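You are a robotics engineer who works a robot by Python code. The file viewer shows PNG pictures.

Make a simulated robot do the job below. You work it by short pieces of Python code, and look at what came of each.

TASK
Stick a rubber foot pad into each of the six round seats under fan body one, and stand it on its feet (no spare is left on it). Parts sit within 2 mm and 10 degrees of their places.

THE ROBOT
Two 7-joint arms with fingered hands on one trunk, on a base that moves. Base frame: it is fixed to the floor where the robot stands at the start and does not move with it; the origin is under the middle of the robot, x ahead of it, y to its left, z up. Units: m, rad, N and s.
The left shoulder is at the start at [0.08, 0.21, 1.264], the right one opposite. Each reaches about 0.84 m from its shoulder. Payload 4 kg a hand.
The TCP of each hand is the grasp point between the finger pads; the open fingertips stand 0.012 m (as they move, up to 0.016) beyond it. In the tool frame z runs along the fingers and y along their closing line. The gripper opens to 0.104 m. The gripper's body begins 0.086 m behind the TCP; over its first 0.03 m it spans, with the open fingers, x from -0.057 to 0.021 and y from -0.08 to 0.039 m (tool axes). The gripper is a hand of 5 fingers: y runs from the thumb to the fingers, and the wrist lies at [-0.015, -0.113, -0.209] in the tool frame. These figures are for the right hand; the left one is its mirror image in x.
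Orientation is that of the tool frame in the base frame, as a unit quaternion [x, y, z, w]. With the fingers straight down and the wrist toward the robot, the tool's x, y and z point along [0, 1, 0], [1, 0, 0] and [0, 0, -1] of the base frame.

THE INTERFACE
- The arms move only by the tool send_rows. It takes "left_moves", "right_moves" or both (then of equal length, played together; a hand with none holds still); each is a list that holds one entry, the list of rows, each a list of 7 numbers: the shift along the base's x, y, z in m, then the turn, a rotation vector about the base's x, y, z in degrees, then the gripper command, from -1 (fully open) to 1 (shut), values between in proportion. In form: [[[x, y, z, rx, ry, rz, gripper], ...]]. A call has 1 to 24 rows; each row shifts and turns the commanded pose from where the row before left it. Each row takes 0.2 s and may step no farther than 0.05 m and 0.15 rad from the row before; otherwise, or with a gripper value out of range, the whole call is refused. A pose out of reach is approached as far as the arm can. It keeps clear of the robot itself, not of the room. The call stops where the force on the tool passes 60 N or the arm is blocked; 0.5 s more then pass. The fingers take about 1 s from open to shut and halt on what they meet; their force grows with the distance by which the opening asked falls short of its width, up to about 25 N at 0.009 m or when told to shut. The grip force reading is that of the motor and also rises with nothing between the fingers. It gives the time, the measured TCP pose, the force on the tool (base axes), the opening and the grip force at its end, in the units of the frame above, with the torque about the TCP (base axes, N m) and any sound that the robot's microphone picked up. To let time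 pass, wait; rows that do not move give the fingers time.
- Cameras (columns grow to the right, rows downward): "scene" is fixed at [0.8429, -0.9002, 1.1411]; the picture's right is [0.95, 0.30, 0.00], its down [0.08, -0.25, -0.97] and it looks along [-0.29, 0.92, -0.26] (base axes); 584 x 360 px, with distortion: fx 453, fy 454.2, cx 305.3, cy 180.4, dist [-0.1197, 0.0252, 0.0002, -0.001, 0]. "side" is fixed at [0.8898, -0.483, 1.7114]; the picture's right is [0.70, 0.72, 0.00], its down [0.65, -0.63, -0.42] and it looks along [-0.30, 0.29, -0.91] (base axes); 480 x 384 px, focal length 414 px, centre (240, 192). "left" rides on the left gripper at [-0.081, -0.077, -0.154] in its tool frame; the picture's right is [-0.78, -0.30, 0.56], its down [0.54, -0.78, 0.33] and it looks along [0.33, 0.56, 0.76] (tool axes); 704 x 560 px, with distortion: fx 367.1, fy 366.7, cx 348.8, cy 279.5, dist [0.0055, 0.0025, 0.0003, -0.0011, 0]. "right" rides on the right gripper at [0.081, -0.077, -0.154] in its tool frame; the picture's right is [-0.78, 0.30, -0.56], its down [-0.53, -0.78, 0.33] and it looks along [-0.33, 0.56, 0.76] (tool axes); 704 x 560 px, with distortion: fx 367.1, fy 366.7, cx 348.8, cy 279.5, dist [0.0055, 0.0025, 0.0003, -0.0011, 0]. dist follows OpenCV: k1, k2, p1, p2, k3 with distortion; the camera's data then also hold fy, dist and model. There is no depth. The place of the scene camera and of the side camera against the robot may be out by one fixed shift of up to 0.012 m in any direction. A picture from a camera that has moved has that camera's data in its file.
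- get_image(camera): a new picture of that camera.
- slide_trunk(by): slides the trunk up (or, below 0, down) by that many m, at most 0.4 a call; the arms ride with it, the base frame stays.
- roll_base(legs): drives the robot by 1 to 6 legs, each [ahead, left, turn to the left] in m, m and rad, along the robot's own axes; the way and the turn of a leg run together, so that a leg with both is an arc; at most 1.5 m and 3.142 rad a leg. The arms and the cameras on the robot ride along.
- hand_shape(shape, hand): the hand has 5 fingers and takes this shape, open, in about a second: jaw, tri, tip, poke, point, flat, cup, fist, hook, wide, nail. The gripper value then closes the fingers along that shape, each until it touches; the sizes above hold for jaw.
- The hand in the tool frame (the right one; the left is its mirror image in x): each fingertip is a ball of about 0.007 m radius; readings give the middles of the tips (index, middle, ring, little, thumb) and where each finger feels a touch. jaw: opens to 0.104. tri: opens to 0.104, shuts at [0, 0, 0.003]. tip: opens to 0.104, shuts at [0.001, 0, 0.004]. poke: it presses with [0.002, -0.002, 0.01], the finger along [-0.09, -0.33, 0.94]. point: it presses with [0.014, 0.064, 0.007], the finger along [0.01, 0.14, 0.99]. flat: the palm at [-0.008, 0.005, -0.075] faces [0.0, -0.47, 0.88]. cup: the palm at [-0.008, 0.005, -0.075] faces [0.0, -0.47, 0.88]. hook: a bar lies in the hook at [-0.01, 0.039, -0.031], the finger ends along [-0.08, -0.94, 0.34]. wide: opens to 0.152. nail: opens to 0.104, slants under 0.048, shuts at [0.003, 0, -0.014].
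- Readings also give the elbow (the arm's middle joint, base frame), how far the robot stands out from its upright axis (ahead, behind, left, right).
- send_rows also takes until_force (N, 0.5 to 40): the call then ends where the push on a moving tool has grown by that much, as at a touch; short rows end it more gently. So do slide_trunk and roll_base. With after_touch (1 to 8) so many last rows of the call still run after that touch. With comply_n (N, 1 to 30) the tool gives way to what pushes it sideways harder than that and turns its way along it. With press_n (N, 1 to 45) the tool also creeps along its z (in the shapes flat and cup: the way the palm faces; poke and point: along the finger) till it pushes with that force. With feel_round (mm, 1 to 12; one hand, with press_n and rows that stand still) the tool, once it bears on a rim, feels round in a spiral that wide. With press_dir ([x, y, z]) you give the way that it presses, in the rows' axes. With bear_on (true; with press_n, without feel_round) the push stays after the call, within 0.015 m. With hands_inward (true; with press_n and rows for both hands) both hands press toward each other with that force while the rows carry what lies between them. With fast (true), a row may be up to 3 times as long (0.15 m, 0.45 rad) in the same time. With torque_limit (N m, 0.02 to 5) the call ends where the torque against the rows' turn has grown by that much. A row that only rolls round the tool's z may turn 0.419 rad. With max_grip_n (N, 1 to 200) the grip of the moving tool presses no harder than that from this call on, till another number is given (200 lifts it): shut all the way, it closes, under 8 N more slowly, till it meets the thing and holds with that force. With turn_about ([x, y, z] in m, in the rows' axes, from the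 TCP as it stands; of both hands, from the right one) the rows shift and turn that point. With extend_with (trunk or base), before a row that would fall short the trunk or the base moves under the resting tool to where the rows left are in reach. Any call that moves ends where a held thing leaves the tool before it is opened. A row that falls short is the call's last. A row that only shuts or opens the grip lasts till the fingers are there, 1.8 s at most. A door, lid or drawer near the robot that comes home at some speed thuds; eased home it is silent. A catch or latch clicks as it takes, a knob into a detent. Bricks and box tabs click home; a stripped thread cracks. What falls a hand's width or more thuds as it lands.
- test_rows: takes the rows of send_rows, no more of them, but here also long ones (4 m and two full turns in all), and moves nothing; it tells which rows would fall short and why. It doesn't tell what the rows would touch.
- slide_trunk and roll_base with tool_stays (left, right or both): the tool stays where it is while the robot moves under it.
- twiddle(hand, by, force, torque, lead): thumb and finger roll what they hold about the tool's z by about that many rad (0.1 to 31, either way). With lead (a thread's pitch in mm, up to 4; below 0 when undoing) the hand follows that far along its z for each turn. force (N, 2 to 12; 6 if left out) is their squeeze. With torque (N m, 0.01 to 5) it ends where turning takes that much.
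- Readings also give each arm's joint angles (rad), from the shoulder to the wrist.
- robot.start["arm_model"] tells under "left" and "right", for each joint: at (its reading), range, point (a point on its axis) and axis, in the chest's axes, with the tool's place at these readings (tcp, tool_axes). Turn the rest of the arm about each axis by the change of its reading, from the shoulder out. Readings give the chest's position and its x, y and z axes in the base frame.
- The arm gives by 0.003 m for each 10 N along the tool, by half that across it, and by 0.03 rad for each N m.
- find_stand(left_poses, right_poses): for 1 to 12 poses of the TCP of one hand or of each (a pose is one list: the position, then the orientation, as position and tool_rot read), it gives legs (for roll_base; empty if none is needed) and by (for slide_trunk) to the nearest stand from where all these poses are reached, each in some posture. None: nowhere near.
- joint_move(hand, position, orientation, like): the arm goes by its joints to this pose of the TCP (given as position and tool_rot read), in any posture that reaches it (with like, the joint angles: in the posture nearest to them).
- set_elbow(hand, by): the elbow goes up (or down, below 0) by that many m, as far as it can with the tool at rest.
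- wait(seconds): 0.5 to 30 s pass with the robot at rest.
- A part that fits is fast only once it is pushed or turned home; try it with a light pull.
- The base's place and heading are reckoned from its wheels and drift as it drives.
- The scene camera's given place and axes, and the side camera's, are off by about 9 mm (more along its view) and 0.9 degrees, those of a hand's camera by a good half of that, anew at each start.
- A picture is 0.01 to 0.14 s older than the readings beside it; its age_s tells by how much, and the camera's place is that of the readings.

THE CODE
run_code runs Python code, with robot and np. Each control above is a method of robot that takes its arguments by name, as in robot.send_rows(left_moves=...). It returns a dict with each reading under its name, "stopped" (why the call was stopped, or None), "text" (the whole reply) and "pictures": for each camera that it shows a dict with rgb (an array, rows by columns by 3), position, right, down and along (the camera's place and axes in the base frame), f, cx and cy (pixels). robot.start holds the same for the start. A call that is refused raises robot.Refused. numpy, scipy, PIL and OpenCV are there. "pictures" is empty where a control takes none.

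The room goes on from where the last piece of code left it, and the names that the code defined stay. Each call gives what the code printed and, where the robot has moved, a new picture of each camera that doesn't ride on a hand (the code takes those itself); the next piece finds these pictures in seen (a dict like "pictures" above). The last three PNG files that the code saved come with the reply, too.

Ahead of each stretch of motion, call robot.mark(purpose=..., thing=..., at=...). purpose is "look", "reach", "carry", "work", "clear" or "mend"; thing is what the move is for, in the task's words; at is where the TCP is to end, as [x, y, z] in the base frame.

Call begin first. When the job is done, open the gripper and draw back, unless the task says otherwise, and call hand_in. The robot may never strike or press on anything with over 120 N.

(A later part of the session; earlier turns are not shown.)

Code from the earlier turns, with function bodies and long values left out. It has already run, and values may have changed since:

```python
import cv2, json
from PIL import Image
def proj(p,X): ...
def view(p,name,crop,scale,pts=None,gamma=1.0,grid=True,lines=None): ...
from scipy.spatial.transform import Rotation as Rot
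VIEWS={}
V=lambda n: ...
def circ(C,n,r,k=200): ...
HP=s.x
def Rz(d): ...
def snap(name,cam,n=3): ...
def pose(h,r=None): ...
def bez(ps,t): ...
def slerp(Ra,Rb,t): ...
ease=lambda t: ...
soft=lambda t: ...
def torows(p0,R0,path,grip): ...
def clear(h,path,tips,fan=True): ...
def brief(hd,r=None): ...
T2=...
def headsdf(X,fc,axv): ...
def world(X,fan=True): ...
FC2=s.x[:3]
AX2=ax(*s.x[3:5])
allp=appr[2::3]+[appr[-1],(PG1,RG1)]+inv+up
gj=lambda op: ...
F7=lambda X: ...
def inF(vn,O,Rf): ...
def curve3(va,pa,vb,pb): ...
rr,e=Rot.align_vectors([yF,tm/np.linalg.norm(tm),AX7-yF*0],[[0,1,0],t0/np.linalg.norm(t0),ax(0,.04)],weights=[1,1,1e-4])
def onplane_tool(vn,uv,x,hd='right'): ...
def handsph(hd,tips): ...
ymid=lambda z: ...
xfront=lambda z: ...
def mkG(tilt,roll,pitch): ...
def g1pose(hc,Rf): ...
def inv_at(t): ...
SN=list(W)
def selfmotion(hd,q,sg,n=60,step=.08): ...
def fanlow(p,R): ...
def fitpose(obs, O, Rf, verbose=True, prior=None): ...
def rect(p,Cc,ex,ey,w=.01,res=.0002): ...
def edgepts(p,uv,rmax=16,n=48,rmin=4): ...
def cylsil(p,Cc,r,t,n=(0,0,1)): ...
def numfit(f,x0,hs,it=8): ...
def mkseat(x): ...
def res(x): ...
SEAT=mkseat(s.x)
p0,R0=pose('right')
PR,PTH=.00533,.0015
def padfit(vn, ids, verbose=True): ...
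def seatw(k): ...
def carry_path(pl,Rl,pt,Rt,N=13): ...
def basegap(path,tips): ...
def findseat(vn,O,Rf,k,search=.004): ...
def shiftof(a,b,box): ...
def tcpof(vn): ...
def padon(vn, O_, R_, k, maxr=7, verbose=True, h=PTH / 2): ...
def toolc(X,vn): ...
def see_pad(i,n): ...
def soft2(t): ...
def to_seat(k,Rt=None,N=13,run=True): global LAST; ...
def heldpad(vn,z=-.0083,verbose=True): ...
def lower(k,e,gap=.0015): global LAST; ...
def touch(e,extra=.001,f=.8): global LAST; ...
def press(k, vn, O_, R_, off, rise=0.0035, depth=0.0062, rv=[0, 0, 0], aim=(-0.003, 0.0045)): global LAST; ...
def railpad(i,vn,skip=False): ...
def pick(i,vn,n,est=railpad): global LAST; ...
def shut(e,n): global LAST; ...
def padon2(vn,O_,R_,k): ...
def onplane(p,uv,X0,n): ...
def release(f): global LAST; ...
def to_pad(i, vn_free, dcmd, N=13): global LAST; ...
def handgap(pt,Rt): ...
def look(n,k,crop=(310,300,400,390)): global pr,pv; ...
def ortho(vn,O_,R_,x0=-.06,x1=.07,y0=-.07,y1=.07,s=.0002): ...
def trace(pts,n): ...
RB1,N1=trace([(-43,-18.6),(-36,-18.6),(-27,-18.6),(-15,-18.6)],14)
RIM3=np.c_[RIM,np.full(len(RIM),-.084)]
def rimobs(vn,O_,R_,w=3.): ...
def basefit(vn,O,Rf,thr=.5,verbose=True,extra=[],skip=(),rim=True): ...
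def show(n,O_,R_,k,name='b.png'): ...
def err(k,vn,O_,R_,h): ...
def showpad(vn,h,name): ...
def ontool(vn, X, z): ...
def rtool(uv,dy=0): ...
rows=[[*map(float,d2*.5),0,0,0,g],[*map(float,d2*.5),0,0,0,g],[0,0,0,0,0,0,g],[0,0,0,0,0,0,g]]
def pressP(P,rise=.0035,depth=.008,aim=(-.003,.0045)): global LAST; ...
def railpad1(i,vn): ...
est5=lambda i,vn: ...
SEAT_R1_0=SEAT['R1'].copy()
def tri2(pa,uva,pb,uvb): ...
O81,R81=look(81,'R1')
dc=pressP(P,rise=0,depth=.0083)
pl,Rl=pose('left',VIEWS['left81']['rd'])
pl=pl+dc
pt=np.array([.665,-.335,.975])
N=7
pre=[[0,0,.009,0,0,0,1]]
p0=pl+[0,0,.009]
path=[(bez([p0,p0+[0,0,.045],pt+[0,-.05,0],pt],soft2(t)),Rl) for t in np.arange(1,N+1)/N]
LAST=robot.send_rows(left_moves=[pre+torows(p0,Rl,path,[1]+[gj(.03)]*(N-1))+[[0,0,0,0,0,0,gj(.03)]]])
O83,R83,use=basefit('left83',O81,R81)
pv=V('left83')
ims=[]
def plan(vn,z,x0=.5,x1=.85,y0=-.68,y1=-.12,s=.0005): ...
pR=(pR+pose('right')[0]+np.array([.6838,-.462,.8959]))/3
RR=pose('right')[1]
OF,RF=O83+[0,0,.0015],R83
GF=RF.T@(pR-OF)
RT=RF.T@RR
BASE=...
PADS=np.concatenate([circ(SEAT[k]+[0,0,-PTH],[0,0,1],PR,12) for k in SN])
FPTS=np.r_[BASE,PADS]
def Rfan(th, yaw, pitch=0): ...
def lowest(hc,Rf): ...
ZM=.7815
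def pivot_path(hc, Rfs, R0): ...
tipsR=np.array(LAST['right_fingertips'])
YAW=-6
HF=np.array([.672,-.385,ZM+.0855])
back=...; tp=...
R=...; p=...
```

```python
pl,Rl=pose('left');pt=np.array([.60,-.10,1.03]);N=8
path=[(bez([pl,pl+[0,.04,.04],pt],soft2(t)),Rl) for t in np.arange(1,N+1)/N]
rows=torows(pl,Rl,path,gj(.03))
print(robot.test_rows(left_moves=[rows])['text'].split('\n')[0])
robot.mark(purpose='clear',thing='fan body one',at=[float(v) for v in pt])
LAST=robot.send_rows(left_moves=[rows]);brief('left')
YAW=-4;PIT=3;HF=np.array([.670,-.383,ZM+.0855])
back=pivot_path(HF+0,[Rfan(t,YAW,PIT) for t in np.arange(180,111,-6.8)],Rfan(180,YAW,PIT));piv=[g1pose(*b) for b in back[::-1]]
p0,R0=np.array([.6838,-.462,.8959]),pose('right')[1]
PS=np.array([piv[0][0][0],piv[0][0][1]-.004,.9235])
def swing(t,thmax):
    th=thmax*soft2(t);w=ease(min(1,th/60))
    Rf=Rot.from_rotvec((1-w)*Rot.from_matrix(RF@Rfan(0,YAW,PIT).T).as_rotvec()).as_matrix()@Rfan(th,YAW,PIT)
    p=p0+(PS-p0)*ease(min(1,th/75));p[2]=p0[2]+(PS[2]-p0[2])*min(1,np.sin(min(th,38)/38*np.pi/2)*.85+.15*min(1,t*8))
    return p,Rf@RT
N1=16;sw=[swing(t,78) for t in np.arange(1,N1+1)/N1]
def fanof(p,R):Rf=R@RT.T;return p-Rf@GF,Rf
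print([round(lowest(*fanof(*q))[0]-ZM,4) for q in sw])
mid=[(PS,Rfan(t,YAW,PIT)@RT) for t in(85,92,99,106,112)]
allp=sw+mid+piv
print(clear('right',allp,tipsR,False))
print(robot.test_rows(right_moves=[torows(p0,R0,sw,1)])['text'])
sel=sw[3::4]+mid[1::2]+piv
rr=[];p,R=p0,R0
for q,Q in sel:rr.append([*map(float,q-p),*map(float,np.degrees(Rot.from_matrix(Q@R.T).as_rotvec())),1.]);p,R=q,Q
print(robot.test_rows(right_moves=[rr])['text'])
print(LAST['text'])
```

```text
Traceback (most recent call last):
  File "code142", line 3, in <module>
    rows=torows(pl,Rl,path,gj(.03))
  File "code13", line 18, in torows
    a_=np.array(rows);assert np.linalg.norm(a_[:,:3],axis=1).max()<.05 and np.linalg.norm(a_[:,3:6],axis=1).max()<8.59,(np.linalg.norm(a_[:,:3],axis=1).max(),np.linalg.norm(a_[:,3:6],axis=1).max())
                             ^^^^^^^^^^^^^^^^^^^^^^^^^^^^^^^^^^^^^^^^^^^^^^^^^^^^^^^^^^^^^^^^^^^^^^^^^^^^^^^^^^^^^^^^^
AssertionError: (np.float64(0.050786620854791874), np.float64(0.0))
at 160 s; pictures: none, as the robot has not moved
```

```python
pl,Rl=pose('left')
pt=np.array([0.60,-0.10,1.03])
N=11
path=[(bez([pl,pl+[0,.04,.04],pt],soft(t)),Rl) for t in np.linspace(0,1,N+1)[1:]]
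gl=1-2*0.03/.104
rows=torows(pl,Rl,path,gl)
print(np.round(rows,3))
robot.mark(purpose='clear',thing='fan body one',at=[float(v) for v in pt])
LAST=robot.send_rows(left_moves=[rows]);brief('left');brief('right')
snap('sc84','scene');snap('sd84','side');snap('r84','right')
view(V('sc84'),'a.png',(100,60,500,360),3,gamma=.8)
view(V('sd84'),'b.png',(100,60,400,384),3,gamma=.8)
view(V('r84'),'c.png',(0,0,704,560),1.5,gamma=.7)
```

```text
[[-0.     0.005  0.004  0.     0.     0.     0.423]
 [-0.001  0.008  0.006  0.     0.     0.     0.423]
 [-0.002  0.013  0.007  0.     0.     0.     0.423]
 [-0.004  0.017  0.007  0.     0.     0.     0.423]
 [-0.006  0.022  0.007  0.     0.     0.     0.423]
 [-0.007  0.027  0.007  0.     0.     0.     0.423]
 [-0.009  0.03   0.006  0.     0.     0.     0.423]
 [-0.01   0.032  0.005  0.     0.     0.     0.423]
 [-0.01   0.031  0.004  0.     0.     0.     0.423]
 [-0.009  0.028  0.003  0.     0.     0.     0.423]
 [-0.007  0.022  0.002  0.     0.     0.     0.423]]
t 162.8 stop None {'position': [0.5997, -0.098, 1.0316], 'tool_rot': [0.605, 0.796, 0.0, 0.0], 'wrist_force': [0.7, 0.5, 0.0], 'ft_torque': [-0.01, 0.01, 0.02], 'opening': 0.0297, 'grip_force': 0.1, 'fingertips': [[-0.0019, 0.022, -0.0145], [0.0086, -0.0037, -0.0472], [0.0251, -0.0075, -0.0553], [0.0369, -0.0078, -0.0626], [-0.0019, -0.0225, -0.0144]], 'joint angles': [-1.084, 0.278, 0.613, 2.41, -0.639, -2.011, 0.264], "joints allow a turn about the tool's z of": [0.524, -3.491]} {}
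t 162.8 stop None {'position': [0.6847, -0.462, 0.8978], 'tool_rot': [0.696, 0.009, 0.713, 0.082], 'wrist_force': [0.2, -0.2, -0.4], 'ft_torque': [-0.05, 0.02, -0.03], 'opening': 0.0108, 'grip_force': 24.8, 'fingertips': [[0.0045, 0.0124, 0.0035], [-0.0117, 0.0121, 0.0024], [-0.0283, 0.0112, -0.0001], [-0.0421, 0.0102, -0.0116], [-0.0012, -0.0117, 0.0022]], 'touch': [[0.0028, 0.0072, 0.0027], [-0.0119, 0.0076, 0.0032], [-0.0265, 0.0063, 0.0032], None, [0.0003, -0.0068, 0.0015]], 'joint angles': [-1.482, -0.265, 0.56, 1.319, 1.649, 1.644, 0.384]} {}
at 163 s; pictures: scene, side, a.png, b.png, c.png
```

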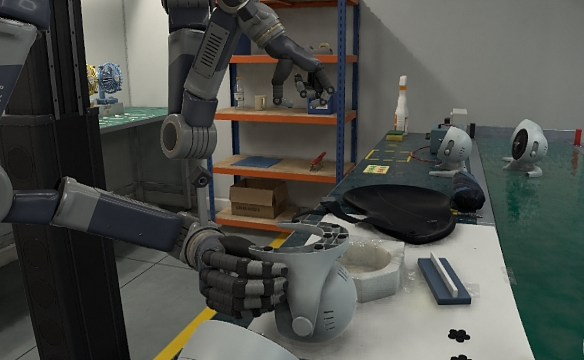

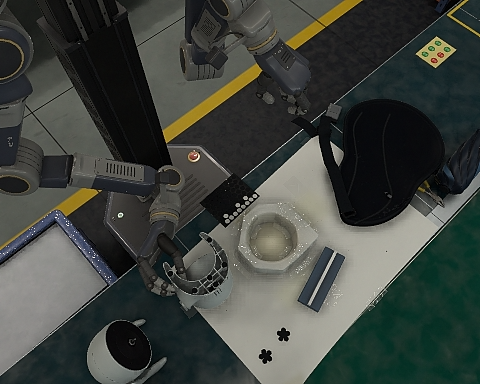

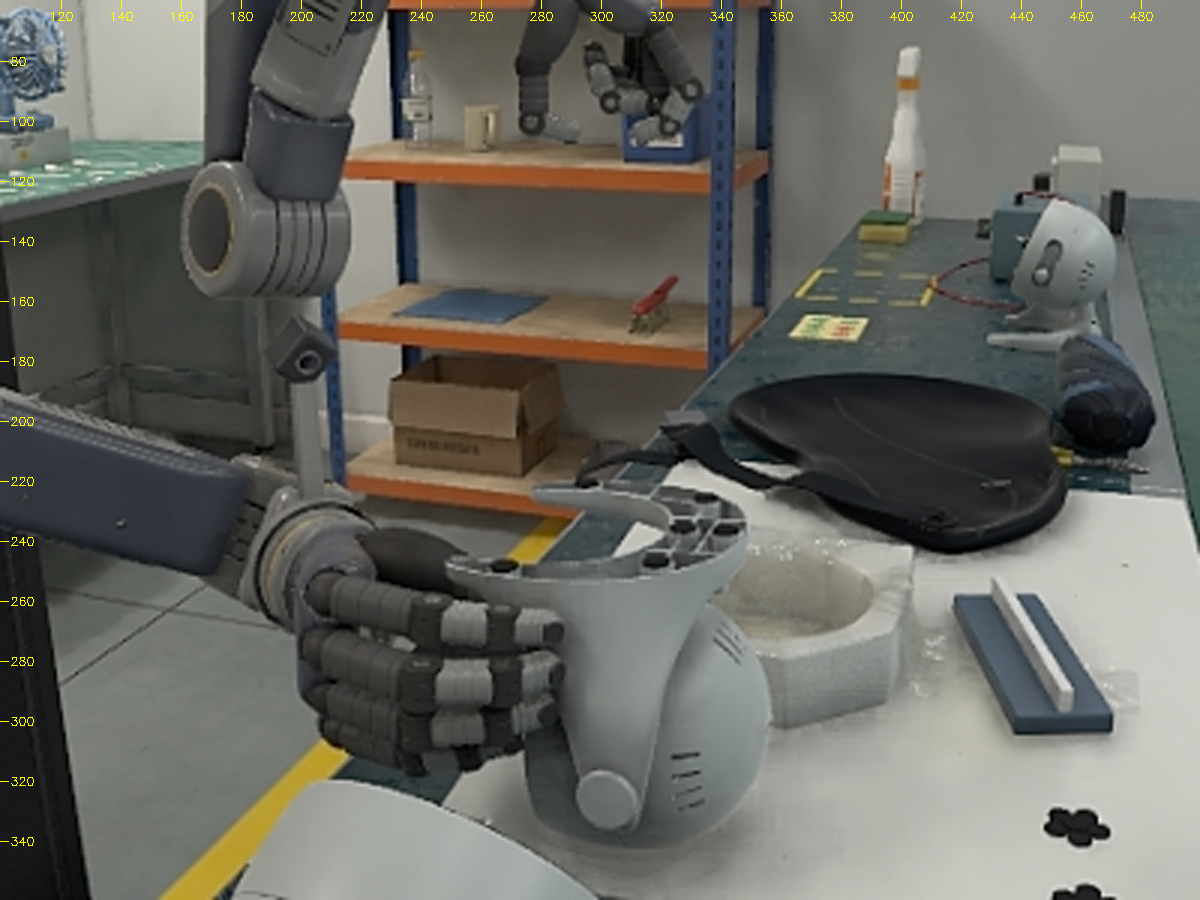

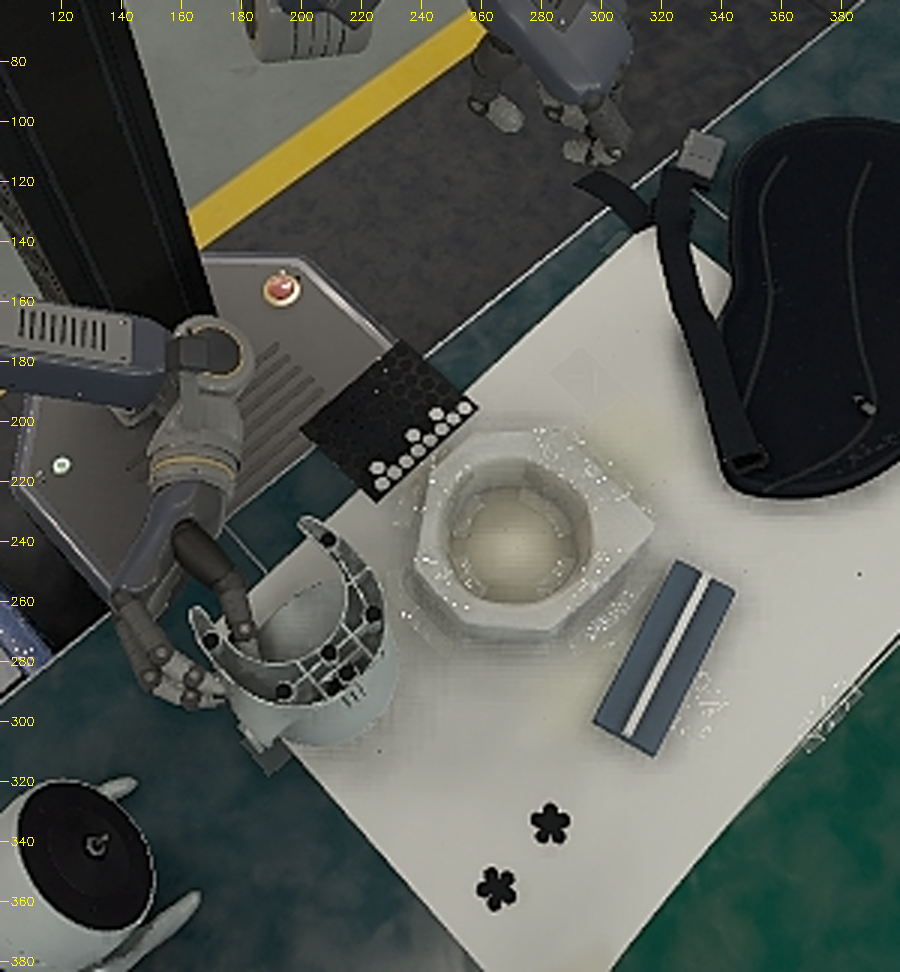

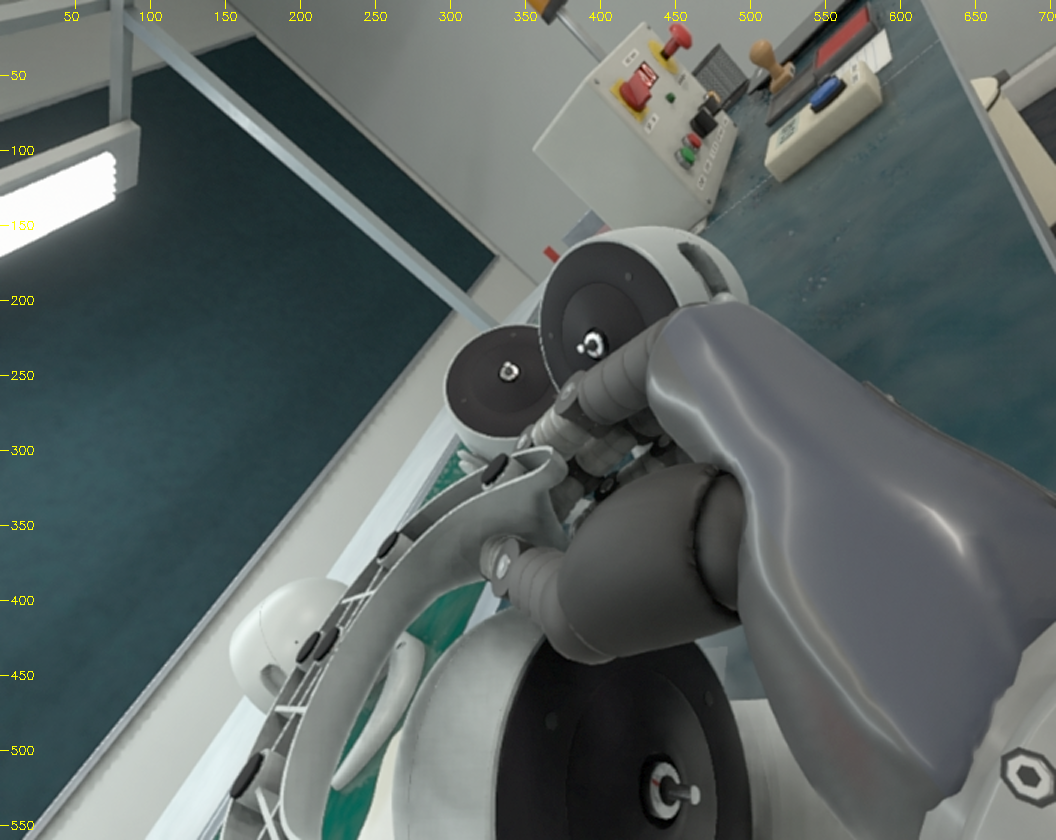

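```python
YAW,PIT=-4,3
HF=np.array([0.670,-0.383,ZM+0.0855])
ths=np.arange(180,111,-6.8)
back=pivot_path(HF.copy(),[Rfan(t,YAW,PIT) for t in ths],Rfan(180,YAW,PIT))
piv=[g1pose(*b) for b in back[::-1]]
for t,b,p in zip(ths[::-1],back[::-1],piv): print(round(t,1),b[0].round(4),p[0].round(4),np.round(lowest(*b)[1],4))
pr,Rr=pose('right')
Rf0=Rr@RT.T;hc0=pr-Rf0@GF
print(hc0,Rf0.round(3))
PS=np.array([0.655,-0.425,0.9235])
def th_of(Rf):
    # roll from feet-up
    z=Rf[:,2];return np.degrees(np.arctan2(-z[1],-z[2]))
print('th0',th_of(Rf0))
N=16
R1=Rfan(78,YAW,PIT)
swing=[]
for t in np.linspace(0,1,N+1)[1:]:
    u=soft(t)
    Rf=slerp(Rf0,R1,u)
    p=bez([pr,pr+[-.002,0,.012],PS+[0.005,-.012,0],PS],min(1,t*1.15))
    hc=p-Rf@GF
    swing.append((p,Rf@RT))
    print(round(th_of(Rf),1),p.round(4),hc.round(4),round(lowest(hc,Rf)[0]-ZM,4))
print(clear('right',swing,tipsR,False));print(clear('right',piv,tipsR,False))
mid=[(PS*(1-u)+piv[0][0]*u,Rfan(78+(112-78)*u,YAW,PIT)@RT) for u in np.linspace(0,1,6)[1:]]
rows=torows(pr,Rr,swing+mid,1)
r=robot.test_rows(right_moves=[rows]);print(r['text'])
# whole roll with coarser rows
def longrows(p0,R0,path,g):
    rows=[];p,R=p0,R0
    for q,Q in path:
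        rows.append([*map(float,q-p),*map(float,np.degrees(Rot.from_matrix(Q@R.T).as_rotvec())),float(g)]);p,R=q,Q
    return rows
r=robot.test_rows(right_moves=[longrows(pr,Rr,swing[1::2]+mid[::2]+piv[1:],1)]);print(r['text'])
```

```text
112.0 [ 0.6619 -0.4961  0.8652] [ 0.6521 -0.4198  0.8922] [ 0.6543 -0.4388  0.7815]
118.8 [ 0.6629 -0.4858  0.8713] [ 0.6528 -0.4069  0.8892] [ 0.6543 -0.4388  0.7815]
125.6 [ 0.664  -0.4748  0.8761] [ 0.6534 -0.3944  0.8846] [ 0.6543 -0.4388  0.7815]
132.4 [ 0.665  -0.4633  0.8796] [ 0.654  -0.3825  0.8787] [ 0.6543 -0.4388  0.7815]
139.2 [ 0.6659 -0.4515  0.8817] [ 0.6543 -0.3715  0.8714] [ 0.6543 -0.4388  0.7815]
146.0 [ 0.6668 -0.4395  0.8824] [ 0.6546 -0.3613  0.8628] [ 0.6543 -0.4388  0.7815]
152.8 [ 0.6676 -0.4276  0.8817] [ 0.6547 -0.3523  0.8531] [ 0.6583 -0.4388  0.7815]
159.6 [ 0.6683 -0.4158  0.8796] [ 0.6547 -0.3445  0.8424] [ 0.6624 -0.4385  0.7815]
166.4 [ 0.6689 -0.4043  0.8762] [ 0.6546 -0.338   0.831 ] [ 0.6684 -0.4377  0.7815]
173.2 [ 0.6695 -0.3934  0.8726] [ 0.6543 -0.333   0.82  ] [ 0.6895 -0.4256  0.7815]
180.0 [ 0.67   -0.383   0.8694] [ 0.654  -0.3293  0.8101] [ 0.7127 -0.3852  0.7815]
[ 0.7061 -0.4128  0.8364] [[-0.998  0.029  0.056]
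 [ 0.026  0.999 -0.047]
 [-0.057 -0.045 -0.997]]
th0 2.684197220110644
5.5 [ 0.684  -0.4616  0.9004] [ 0.7051 -0.4155  0.8366] 0.0001
9.0 [ 0.6827 -0.4606  0.903 ] [ 0.7034 -0.4185  0.8363] -0.0002
13.2 [ 0.6809 -0.4589  0.9056] [ 0.7011 -0.4219  0.8358] -0.0007
17.9 [ 0.6788 -0.4567  0.9082] [ 0.6983 -0.4257  0.8354] -0.0011
23.1 [ 0.6763 -0.4541  0.9107] [ 0.6952 -0.4298  0.8352] -0.0013
28.7 [ 0.6736 -0.4511  0.913 ] [ 0.6917 -0.4343  0.8353] -0.0012
34.4 [ 0.6709 -0.4479  0.9152] [ 0.688 -0.439  0.836] -0.0005
40.2 [ 0.668  -0.4444  0.9173] [ 0.6842 -0.4437  0.8374] 0.0009
46.1 [ 0.6652 -0.4409  0.9191] [ 0.6804 -0.4484  0.8393] 0.0028
51.9 [ 0.6626 -0.4374  0.9206] [ 0.6768 -0.4529  0.8418] 0.0053
57.4 [ 0.6601 -0.4339  0.9218] [ 0.6734 -0.457   0.8448] 0.0083
62.6 [ 0.658  -0.4306  0.9228] [ 0.6703 -0.4606  0.848 ] 0.0115
67.4 [ 0.6562 -0.4275  0.9233] [ 0.6677 -0.4636  0.8511] 0.0146
71.6 [ 0.655  -0.425   0.9235] [ 0.6658 -0.4663  0.8541] 0.0176
75.2 [ 0.655  -0.425   0.9235] [ 0.6652 -0.4706  0.8567] 0.0202
78.0 [ 0.655  -0.425   0.9235] [ 0.6648 -0.4737  0.8589] 0.0224
{'bench': (0.037, 7, 47), 'nest': (0.1221, 0, 46), 'sheet': (0.0484, 4, 49), 'fan2': (0.0784, 0, 17), 'fan2feet': (0.0906, 0, 24)}
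{'bench': (0.0085, 10, 36), 'nest': (0.0181, 10, 13), 'sheet': (0.0087, 10, 0), 'fan2': (0.1315, 0, 27), 'fan2feet': (0.1414, 0, 33)}
every row is in reach
right fingertips at the last pose, as now bent (base frame): [[0.655, -0.411, 0.9], [0.654, -0.425, 0.907], [0.65, -0.439, 0.913], [0.637, -0.451, 0.919], [0.654, -0.426, 0.881]]
every row is in reach
right fingertips at the last pose, as now bent (base frame): [[0.657, -0.317, 0.804], [0.657, -0.316, 0.82], [0.655, -0.315, 0.836], [0.643, -0.315, 0.85], [0.656, -0.341, 0.811]]
at 163 s; pictures: scene, side
```

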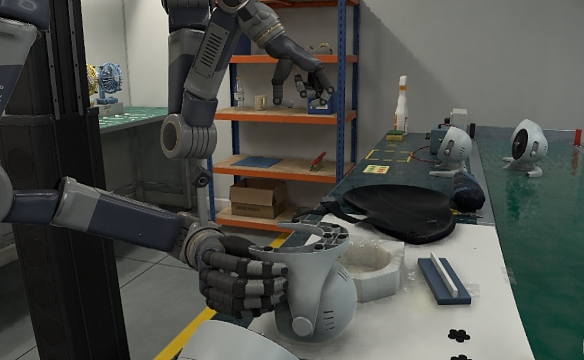

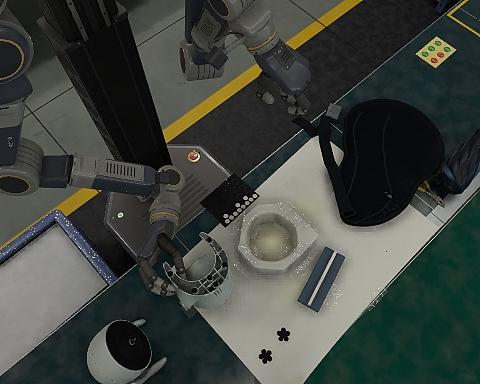

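```python
N=18
swing=[]
for t in np.linspace(0,1,N+1)[1:]:
    u=soft2(t)
    Rf=slerp(Rf0,R1,u)
    p=pr+(PS-pr)*soft2(t)
    p[2]=pr[2]+(0.925-pr[2])*soft(min(1,t/0.33))-0.0015*ease(max(0,(t-.6)/.4))
    hc=p-Rf@GF
    swing.append((p,Rf@RT))
    print(round(th_of(Rf),1),p.round(4),hc.round(4),round(lowest(hc,Rf)[0]-ZM,4))
rows=torows(pr,Rr,swing,1)
robot.mark(purpose='carry',thing='fan body one',at=[0.654,-0.329,0.810])
LAST=robot.send_rows(right_moves=[rows]);brief('right')
snap('sc85','scene');snap('sd85','side');snap('r85','right')
p_,R_=pose('right');Rfc=R_@RT.T;hcc=p_-Rfc@GF
print(hcc,th_of(Rfc))
view(V('sc85'),'a.png',(160,160,440,360),4,gamma=.8,pts=hcc+FPTS@Rfc.T)
view(V('sd85'),'b.png',(100,190,300,384),5,gamma=.8,pts=hcc+FPTS@Rfc.T)
view(V('r85'),'c.png',(0,0,704,560),1.5,gamma=.7,pts=hcc+FPTS@Rfc.T)
```

```text
4.0 [ 0.6842 -0.4614  0.9011] [ 0.7055 -0.4136  0.8385] 0.002
6.3 [ 0.6833 -0.4602  0.906 ] [ 0.7043 -0.4151  0.8414] 0.0049
9.5 [ 0.682  -0.4587  0.9116] [ 0.7027 -0.4172  0.8445] 0.008
13.4 [ 0.6805 -0.4567  0.9172] [ 0.7006 -0.42    0.8472] 0.0107
18.0 [ 0.6786 -0.4544  0.9219] [ 0.6982 -0.4235  0.8491] 0.0126
23.1 [ 0.6766 -0.4519  0.925 ] [ 0.6955 -0.4277  0.8495] 0.013
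28.6 [ 0.6744 -0.4492  0.925 ] [ 0.6925 -0.4324  0.8473] 0.0108
34.4 [ 0.6722 -0.4464  0.925 ] [ 0.6893 -0.4375  0.8458] 0.0093
40.2 [ 0.6699 -0.4435  0.925 ] [ 0.686  -0.4428  0.8451] 0.0086
46.1 [ 0.6675 -0.4406  0.925 ] [ 0.6827 -0.4482  0.8453] 0.0088
51.9 [ 0.6653 -0.4378  0.925 ] [ 0.6795 -0.4533  0.8462] 0.0097
57.4 [ 0.6631 -0.4351  0.9249] [ 0.6763 -0.4581  0.8478] 0.0113
62.5 [ 0.6611 -0.4326  0.9247] [ 0.6734 -0.4624  0.8498] 0.0133
67.2 [ 0.6592 -0.4303  0.9244] [ 0.6708 -0.4661  0.852 ] 0.0155
71.1 [ 0.6577 -0.4283  0.9241] [ 0.6686 -0.4691  0.8543] 0.0178
74.4 [ 0.6564 -0.4268  0.9238] [ 0.6668 -0.4714  0.8563] 0.0198
76.7 [ 0.6555 -0.4256  0.9236] [ 0.6655 -0.4729  0.8579] 0.0214
78.0 [ 0.655  -0.425   0.9235] [ 0.6648 -0.4737  0.8589] 0.0224
t 167.0 stop None {'position': [0.6553, -0.4247, 0.9212], 'tool_rot': [0.55, 0.437, 0.507, 0.5], 'wrist_force': [0.7, 0.6, -3.2], 'ft_torque': [0.07, 0.06, 0.03], 'opening': 0.01, 'grip_force': 24.9, 'fingertips': [[0.0082, 0.0119, 0.0037], [-0.011, 0.0113, 0.0037], [-0.0272, 0.0044, -0.0011], [-0.0421, 0.0102, -0.0116], [0.0019, -0.0122, 0.0022]], 'touch': [[0.009, 0.0079, 0.0032], [-0.0095, 0.0064, 0.0029], [-0.0228, 0.003, 0.0047], None, [0.0016, -0.008, 0.0031]], 'joint angles': [-1.447, -0.415, 0.435, 1.178, 1.018, 1.716, -0.548], "joints allow a turn about the tool's z of": [5.76, -5.76]} {}
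[ 0.6654 -0.4735  0.8567] 78.10925610668447
at 167 s; pictures: scene, side, a.png, b.png, c.png
```

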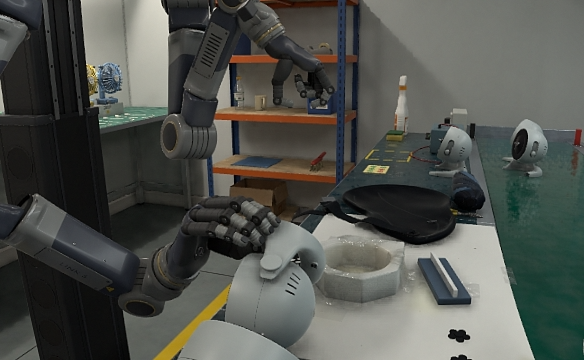

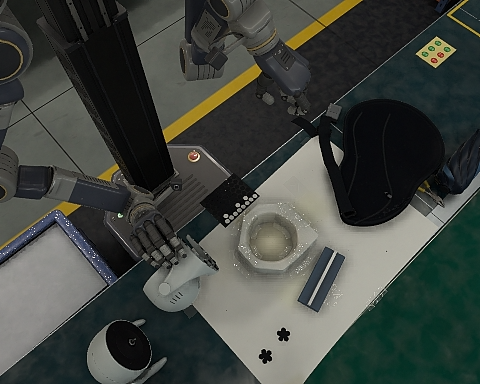

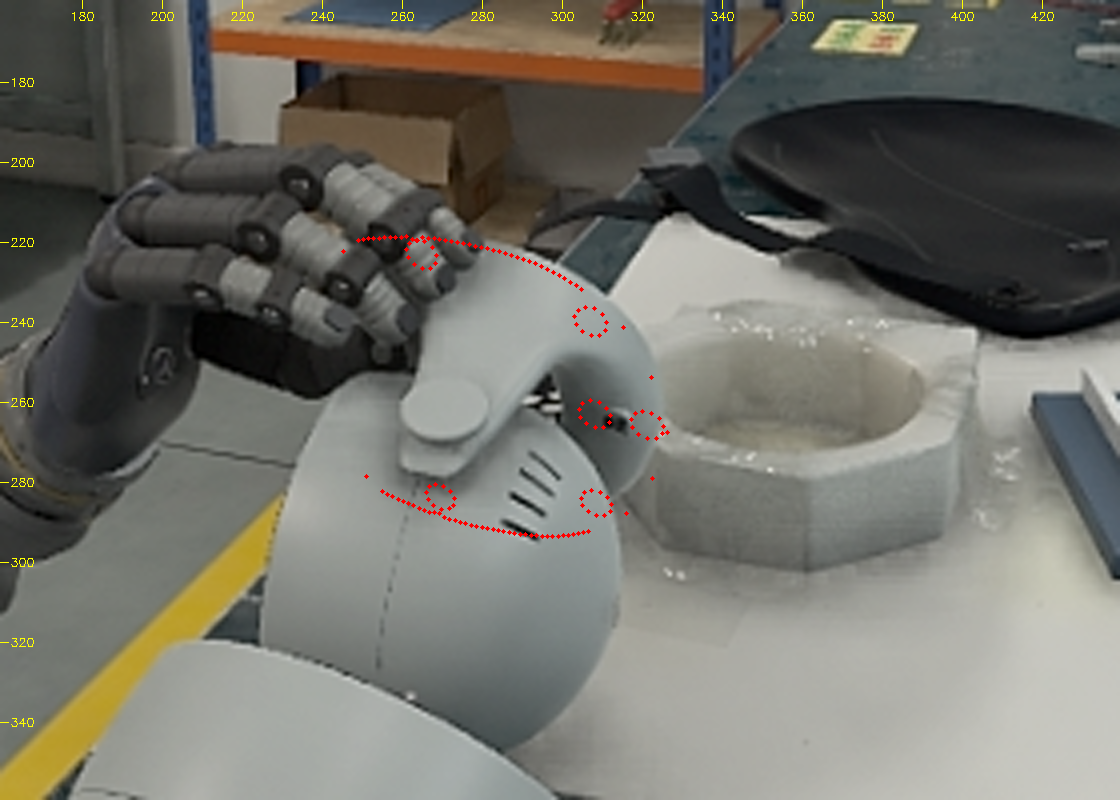

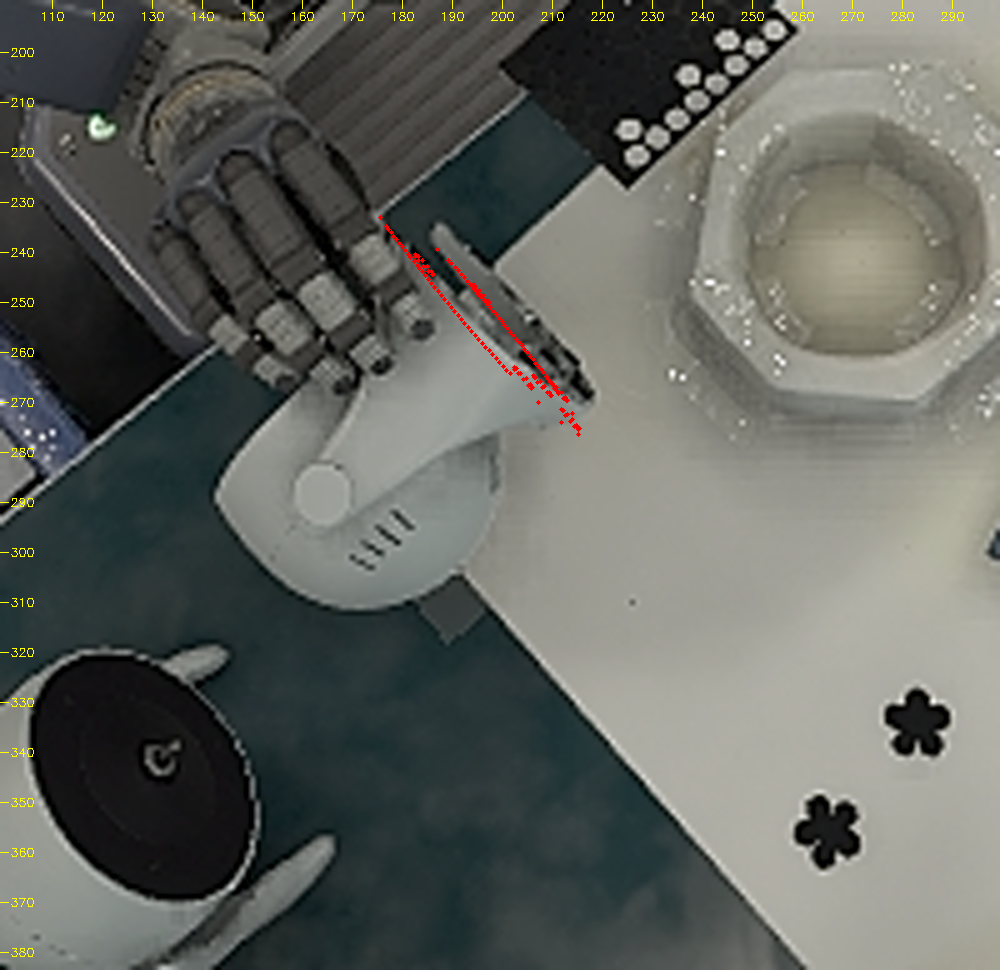

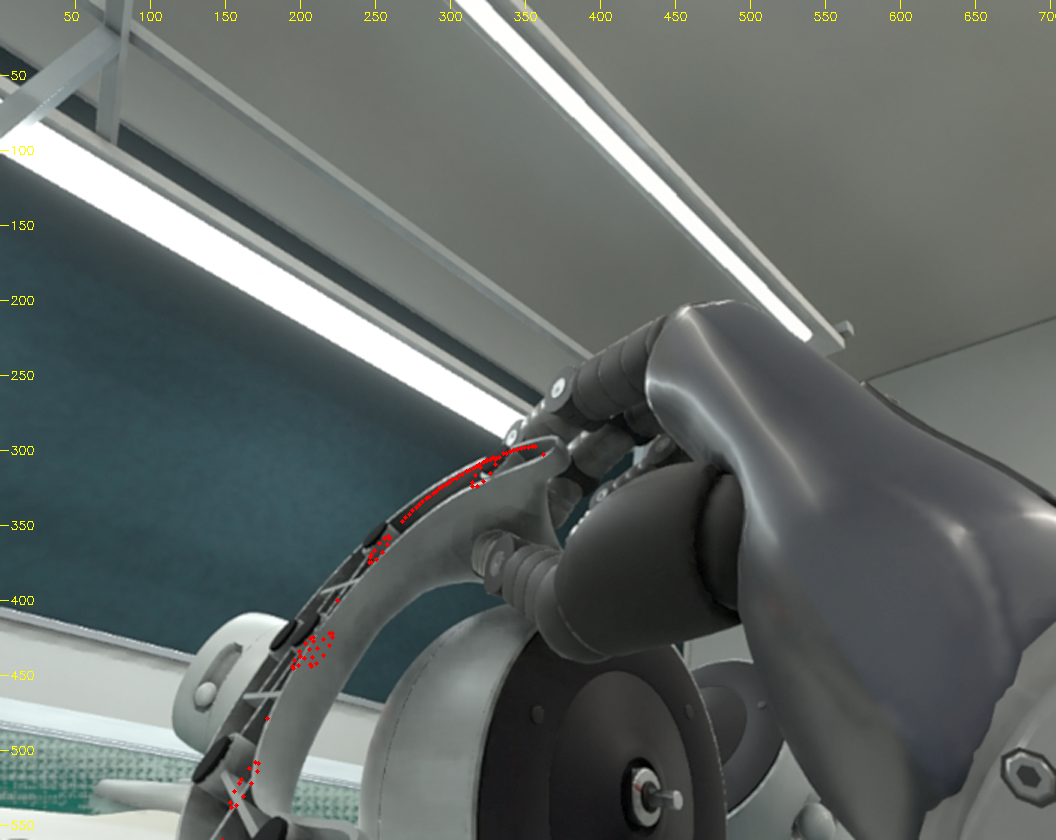

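```python
a=view(V('r84'),None,(100,280,500,560),3,gamma=.55);b=view(V('r85'),None,(100,280,500,560),3,gamma=.55)
Image.fromarray(a).save('a.png');Image.fromarray(b).save('b.png')
print({k:np.round(v,4) for k,v in SEAT.items()} if isinstance(SEAT,dict) else SEAT)
print(FPTS.min(0),FPTS.max(0),len(FPTS),HP,FC2,AX2,T2)
print(FPTS[-72:].reshape(6,12,3).mean(1) if len(FPTS)>72 else '')
```

```text
{'R1': array([ 0.0329, -0.0492, -0.084 ]), 'L1': array([ 0.0329,  0.0492, -0.084 ]), 'R2': array([-0.0237, -0.0357, -0.084 ]), 'L2': array([-0.0241,  0.0367, -0.084 ]), 'M1': array([-0.0244,  0.    , -0.084 ]), 'M2': array([-0.042,  0.   , -0.084])}
[-0.049  -0.0573 -0.0855] [ 0.06    0.0573 -0.084 ] 159 [0.0547 0.0326 0.0548 0.0537] [ 0.7034 -0.5977  0.8859] [0.1313 0.8394 0.5274] [(array([ 0.6653, -0.5576,  0.7844]), [0.0013, 0.0013]), (array([ 0.7544, -0.5731,  0.7844]), [0.0007, 0.0007])]
[[ 0.0329 -0.0488 -0.0855]
 [-0.0237 -0.0353 -0.0855]
 [-0.0244  0.0004 -0.0855]
 [-0.042   0.0004 -0.0855]
 [-0.0241  0.0371 -0.0855]
 [ 0.0329  0.0497 -0.0855]]
at 167 s; pictures: a.png, b.png
```

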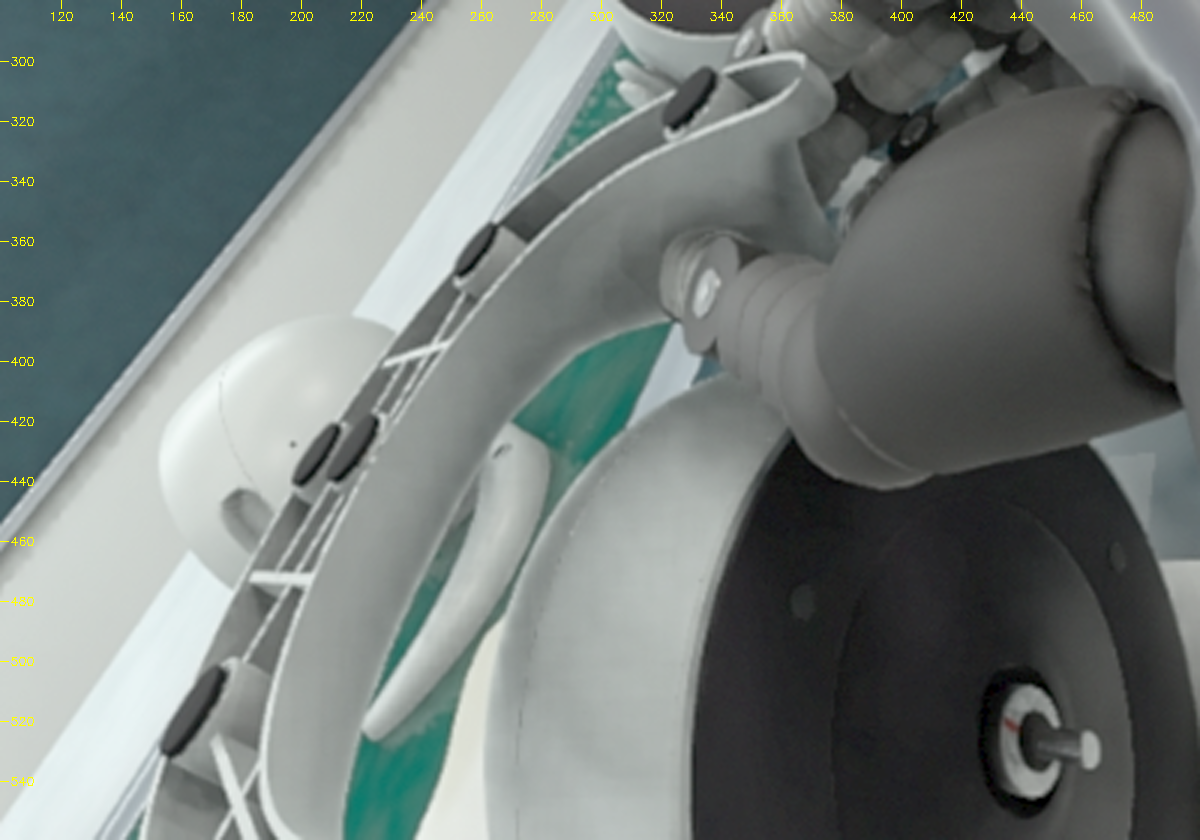

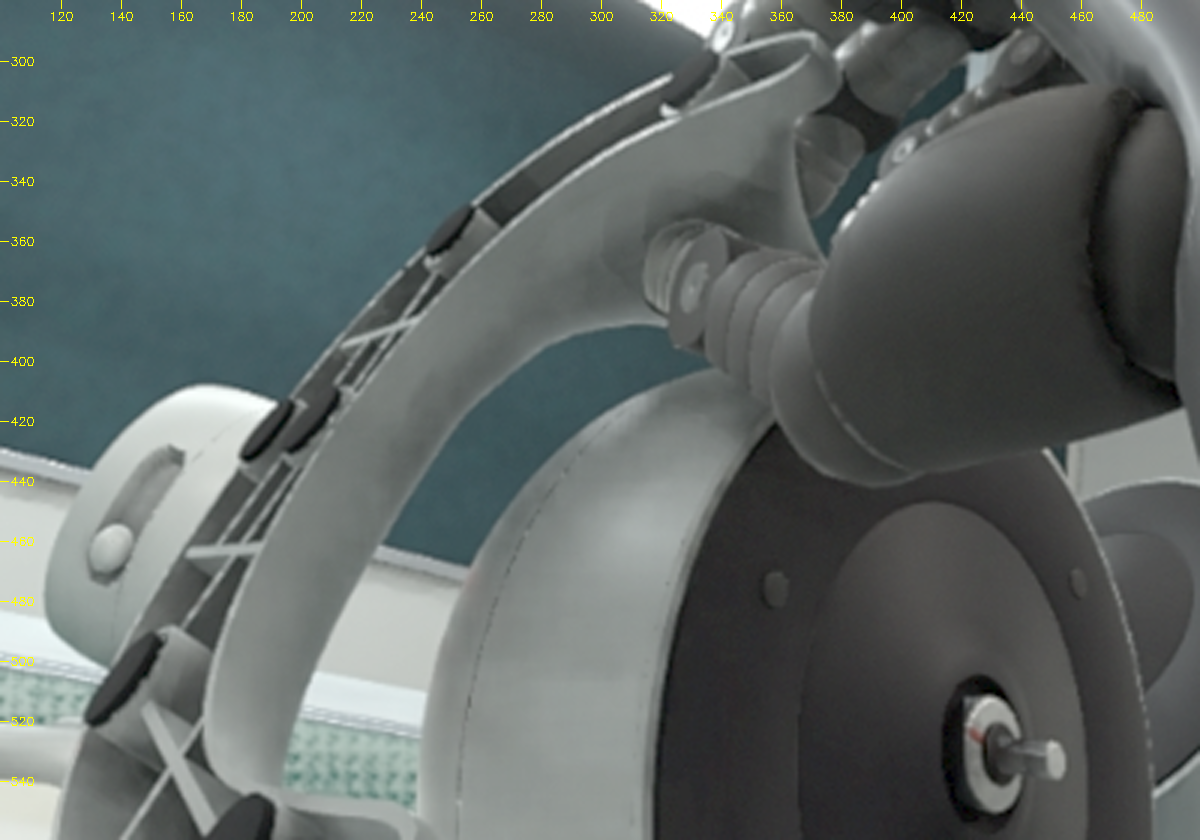

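```python
from scipy.optimize import least_squares
cv3=lambda L:np.array([[100+(x+.5)/3-.5,280+(y+.5)/3-.5] for x,y in L])
A=cv3([(690,100),(476,252),(352,449),(316,455),(194,711),(803,55),(803,602),(1117,556),(1090,749)])
B=cv3([(689,79),(450,231),(310,421),(267,429),(125,678),(812,36),(776,589),(1078,583),(1053,761)])
def rays(p,uv):
    K=np.array([[p['f'],0,p['cx']],[0,p.get('fy',p['f']),p['cy']],[0,0,1.]])
    n=cv2.undistortPoints(np.array(uv,float).reshape(-1,1,2),K,np.array(p.get('dist',np.zeros(5)),float))[:,0,:]
    Rm=np.array([p['right'],p['down'],p['along']]);d=np.c_[n,np.ones(len(n))]@Rm
    return np.array(p['position']),d/np.linalg.norm(d,axis=1)[:,None]
o,d=rays(V('r84'),A);o=RF.T@(o-OF);d=d@RF
mod=[SEAT[k]+[0,0,-.0015] for k in('R1','R2','M1','M2','L2')]+[np.array([.06,-.044,-.084])]
PF=[]
for m,dd in zip(mod,d):
    q=o+dd*((m-o)@dd);PF.append(q);print(q.round(4),np.linalg.norm(q-m).round(4))
for dd in d[6:8]:
    q=o+dd*(0.032-o[0])/dd[0];PF.append(q);print(q.round(4))
dd=d[8];s=-(o[1:]@dd[1:])/(dd[1:]@dd[1:]);q=o+dd*s;PF.append(q);print(q.round(4))
PF=np.array(PF)
def fanfit(vn,uv,idx=None,w=1.0):
    p_,R_=tcpof(vn);Rf_=R_@RT.T;hc_=p_-Rf_@GF
    P_=PF if idx is None else PF[idx]
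    def f(x):
        Rq=Rot.from_rotvec(x[:3]).as_matrix()@Rf_;h=p_+x[3:]-Rq@GF
        return np.r_[(proj(V(vn),h+P_@Rq.T)-uv).ravel(),x[3:]/.003*w]
    r=least_squares(f,np.zeros(6));x=r.x
    Rq=Rot.from_rotvec(x[:3]).as_matrix()@Rf_;h=p_+x[3:]-Rq@GF
    print(vn,'rot',np.degrees(x[:3]).round(1),'shift',x[3:].round(4),'rms',np.sqrt((r.fun[:-3]**2).mean()).round(2),'hc',h.round(4),'th',round(th_of(Rq),1),'low',round(lowest(h,Rq)[0]-ZM,4))
    return h,Rq
h84,R84=fanfit('r84',A);h85,R85=fanfit('r85',B)
view(V('sc85'),'a.png',(160,160,440,360),4,gamma=.8,pts=h85+FPTS@R85.T)
view(V('sd85'),'b.png',(100,190,300,384),5,gamma=.8,pts=h85+FPTS@R85.T)
# head surface points in the fan frame
hs=[]
for sv in np.linspace(0,.0874,14):
    rr=.0547 if sv<.0326 else .0547*np.sqrt(max(0,1-((sv-.0326)/.0548)**2))
    for a_ in np.linspace(0,2*np.pi,36,endpoint=False):hs.append([.0326-sv,rr*np.cos(a_),rr*np.sin(a_)])
HS=np.array(hs)
def fanclear(hc,Rf):
    w=world(np.r_[hc+HS@Rf.T,hc+FPTS@Rf.T],False);return {k:round(float(w[k].min()),4) for k in('nest','fan2','fan2feet')}
tips_open=np.array(tipsR,float).copy();tips_open[:4,1]+=.006;tips_open[4,1]-=.006
for hx,hy in[(.670,-.383),(.670,-.373),(.660,-.373),(.655,-.368),(.66,-.378)]:
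  for yaw in(-4,-10):
    H=np.array([hx,hy,ZM+.0855]);tt=[180,170,160,150,140,130,120,112,106,100,96]
    bk=pivot_path(H.copy(),[Rfan(t,yaw,2) for t in tt],Rfan(180,yaw,2))
    print(hx,hy,yaw,[ (t,min(fanclear(*b)['fan2'],fanclear(*b)['fan2feet'])) for t,b in zip(tt,bk)][-4:],clear('right',[g1pose(H,Rfan(180,yaw,3))],tips_open,False))
```

```text
[ 0.0338 -0.0497 -0.0842] 0.0016
[-0.0233 -0.0363 -0.0849] 0.0009
[-0.0246  0.0002 -0.0863] 0.0009
[-0.0422 -0.0001 -0.0863] 0.0008
[-0.0245  0.0368 -0.0873] 0.0018
[ 0.0616 -0.0461 -0.0844] 0.0027
[ 0.032   0.0014 -0.0385]
[ 0.032  -0.0312  0.0216]
[0.0477 0.0028 0.0007]
r84 rot [0.1 0.  0.1] shift [-0.0009 -0.0005 -0.0008] rms 0.01 hc [ 0.7062 -0.413   0.8356] th 2.7 low -0.0009
r85 rot [4.5 1.7 3.7] shift [-0.0001  0.0018  0.0005] rms 0.56 hc [ 0.667  -0.4666  0.8544] th 73.7 low 0.0179
0.67 -0.383 -4 [(112, 0.0218), (106, 0.0129), (100, 0.0044), (96, 0.0003)] {'bench': (0.0062, 0, 36), 'nest': (0.0137, 0, 13), 'sheet': (0.0064, 0, 0), 'fan2': (0.1989, 0, 46), 'fan2feet': (0.1855, 0, 45)}
0.67 -0.383 -10 [(112, 0.025), (106, 0.0169), (100, 0.0097), (96, 0.0063)] {'bench': (0.0062, 0, 36), 'nest': (0.0078, 0, 13), 'sheet': (0.0044, 0, 36), 'fan2': (0.2113, 0, 33), 'fan2feet': (0.19, 0, 33)}
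0.67 -0.373 -4 [(112, 0.0315), (106, 0.0225), (100, 0.0141), (96, 0.0098)] {'bench': (0.0062, 0, 36), 'nest': (0.0068, 0, 13), 'sheet': (0.0048, 0, 36), 'fan2': (0.2062, 0, 47), 'fan2feet': (0.1927, 0, 46)}
0.67 -0.373 -10 [(112, 0.0347), (106, 0.0263), (100, 0.0192), (96, 0.0152)] {'bench': (0.0062, 0, 36), 'nest': (0.0005, 0, 13), 'sheet': (0.0042, 0, 36), 'fan2': (0.2204, 0, 46), 'fan2feet': (0.1999, 0, 33)}
0.66 -0.373 -4 [(112, 0.0329), (106, 0.0242), (100, 0.0165), (96, 0.0123)] {'bench': (0.0062, 0, 36), 'nest': (0.0145, 0, 13), 'sheet': (0.0058, 0, 36), 'fan2': (0.2129, 0, 46), 'fan2feet': (0.1985, 0, 33)}
0.66 -0.373 -10 [(112, 0.0374), (106, 0.0292), (100, 0.0229), (96, 0.0194)] {'bench': (0.0062, 0, 36), 'nest': (0.0079, 0, 13), 'sheet': (0.0042, 0, 36), 'fan2': (0.223, 0, 33), 'fan2feet': (0.2013, 0, 33)}
0.655 -0.368 -4 [(112, 0.0389), (106, 0.0303), (100, 0.0227), (96, 0.0186)] {'bench': (0.0064, 0, 36), 'nest': (0.0156, 0, 13), 'sheet': (0.005, 0, 36), 'fan2': (0.2199, 0, 46), 'fan2feet': (0.2043, 0, 33)}
0.655 -0.368 -10 [(112, 0.0435), (106, 0.0357), (100, 0.0296), (96, 0.0259)] {'bench': (0.0062, 0, 36), 'nest': (0.0087, 0, 13), 'sheet': (0.0042, 0, 36), 'fan2': (0.229, 0, 33), 'fan2feet': (0.2071, 0, 33)}
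0.66 -0.378 -4 [(112, 0.0281), (106, 0.0194), (100, 0.0117), (96, 0.0075)] {'bench': (0.0062, 0, 36), 'nest': (0.0176, 0, 13), 'sheet': (0.0064, 0, 0), 'fan2': (0.2092, 0, 46), 'fan2feet': (0.1936, 0, 33)}
0.66 -0.378 -10 [(112, 0.0326), (106, 0.0245), (100, 0.0185), (96, 0.0148)] {'bench': (0.0062, 0, 36), 'nest': (0.0112, 0, 13), 'sheet': (0.0042, 0, 36), 'fan2': (0.2182, 0, 33), 'fan2feet': (0.1965, 0, 33)}
at 167 s; pictures: a.png, b.png
```

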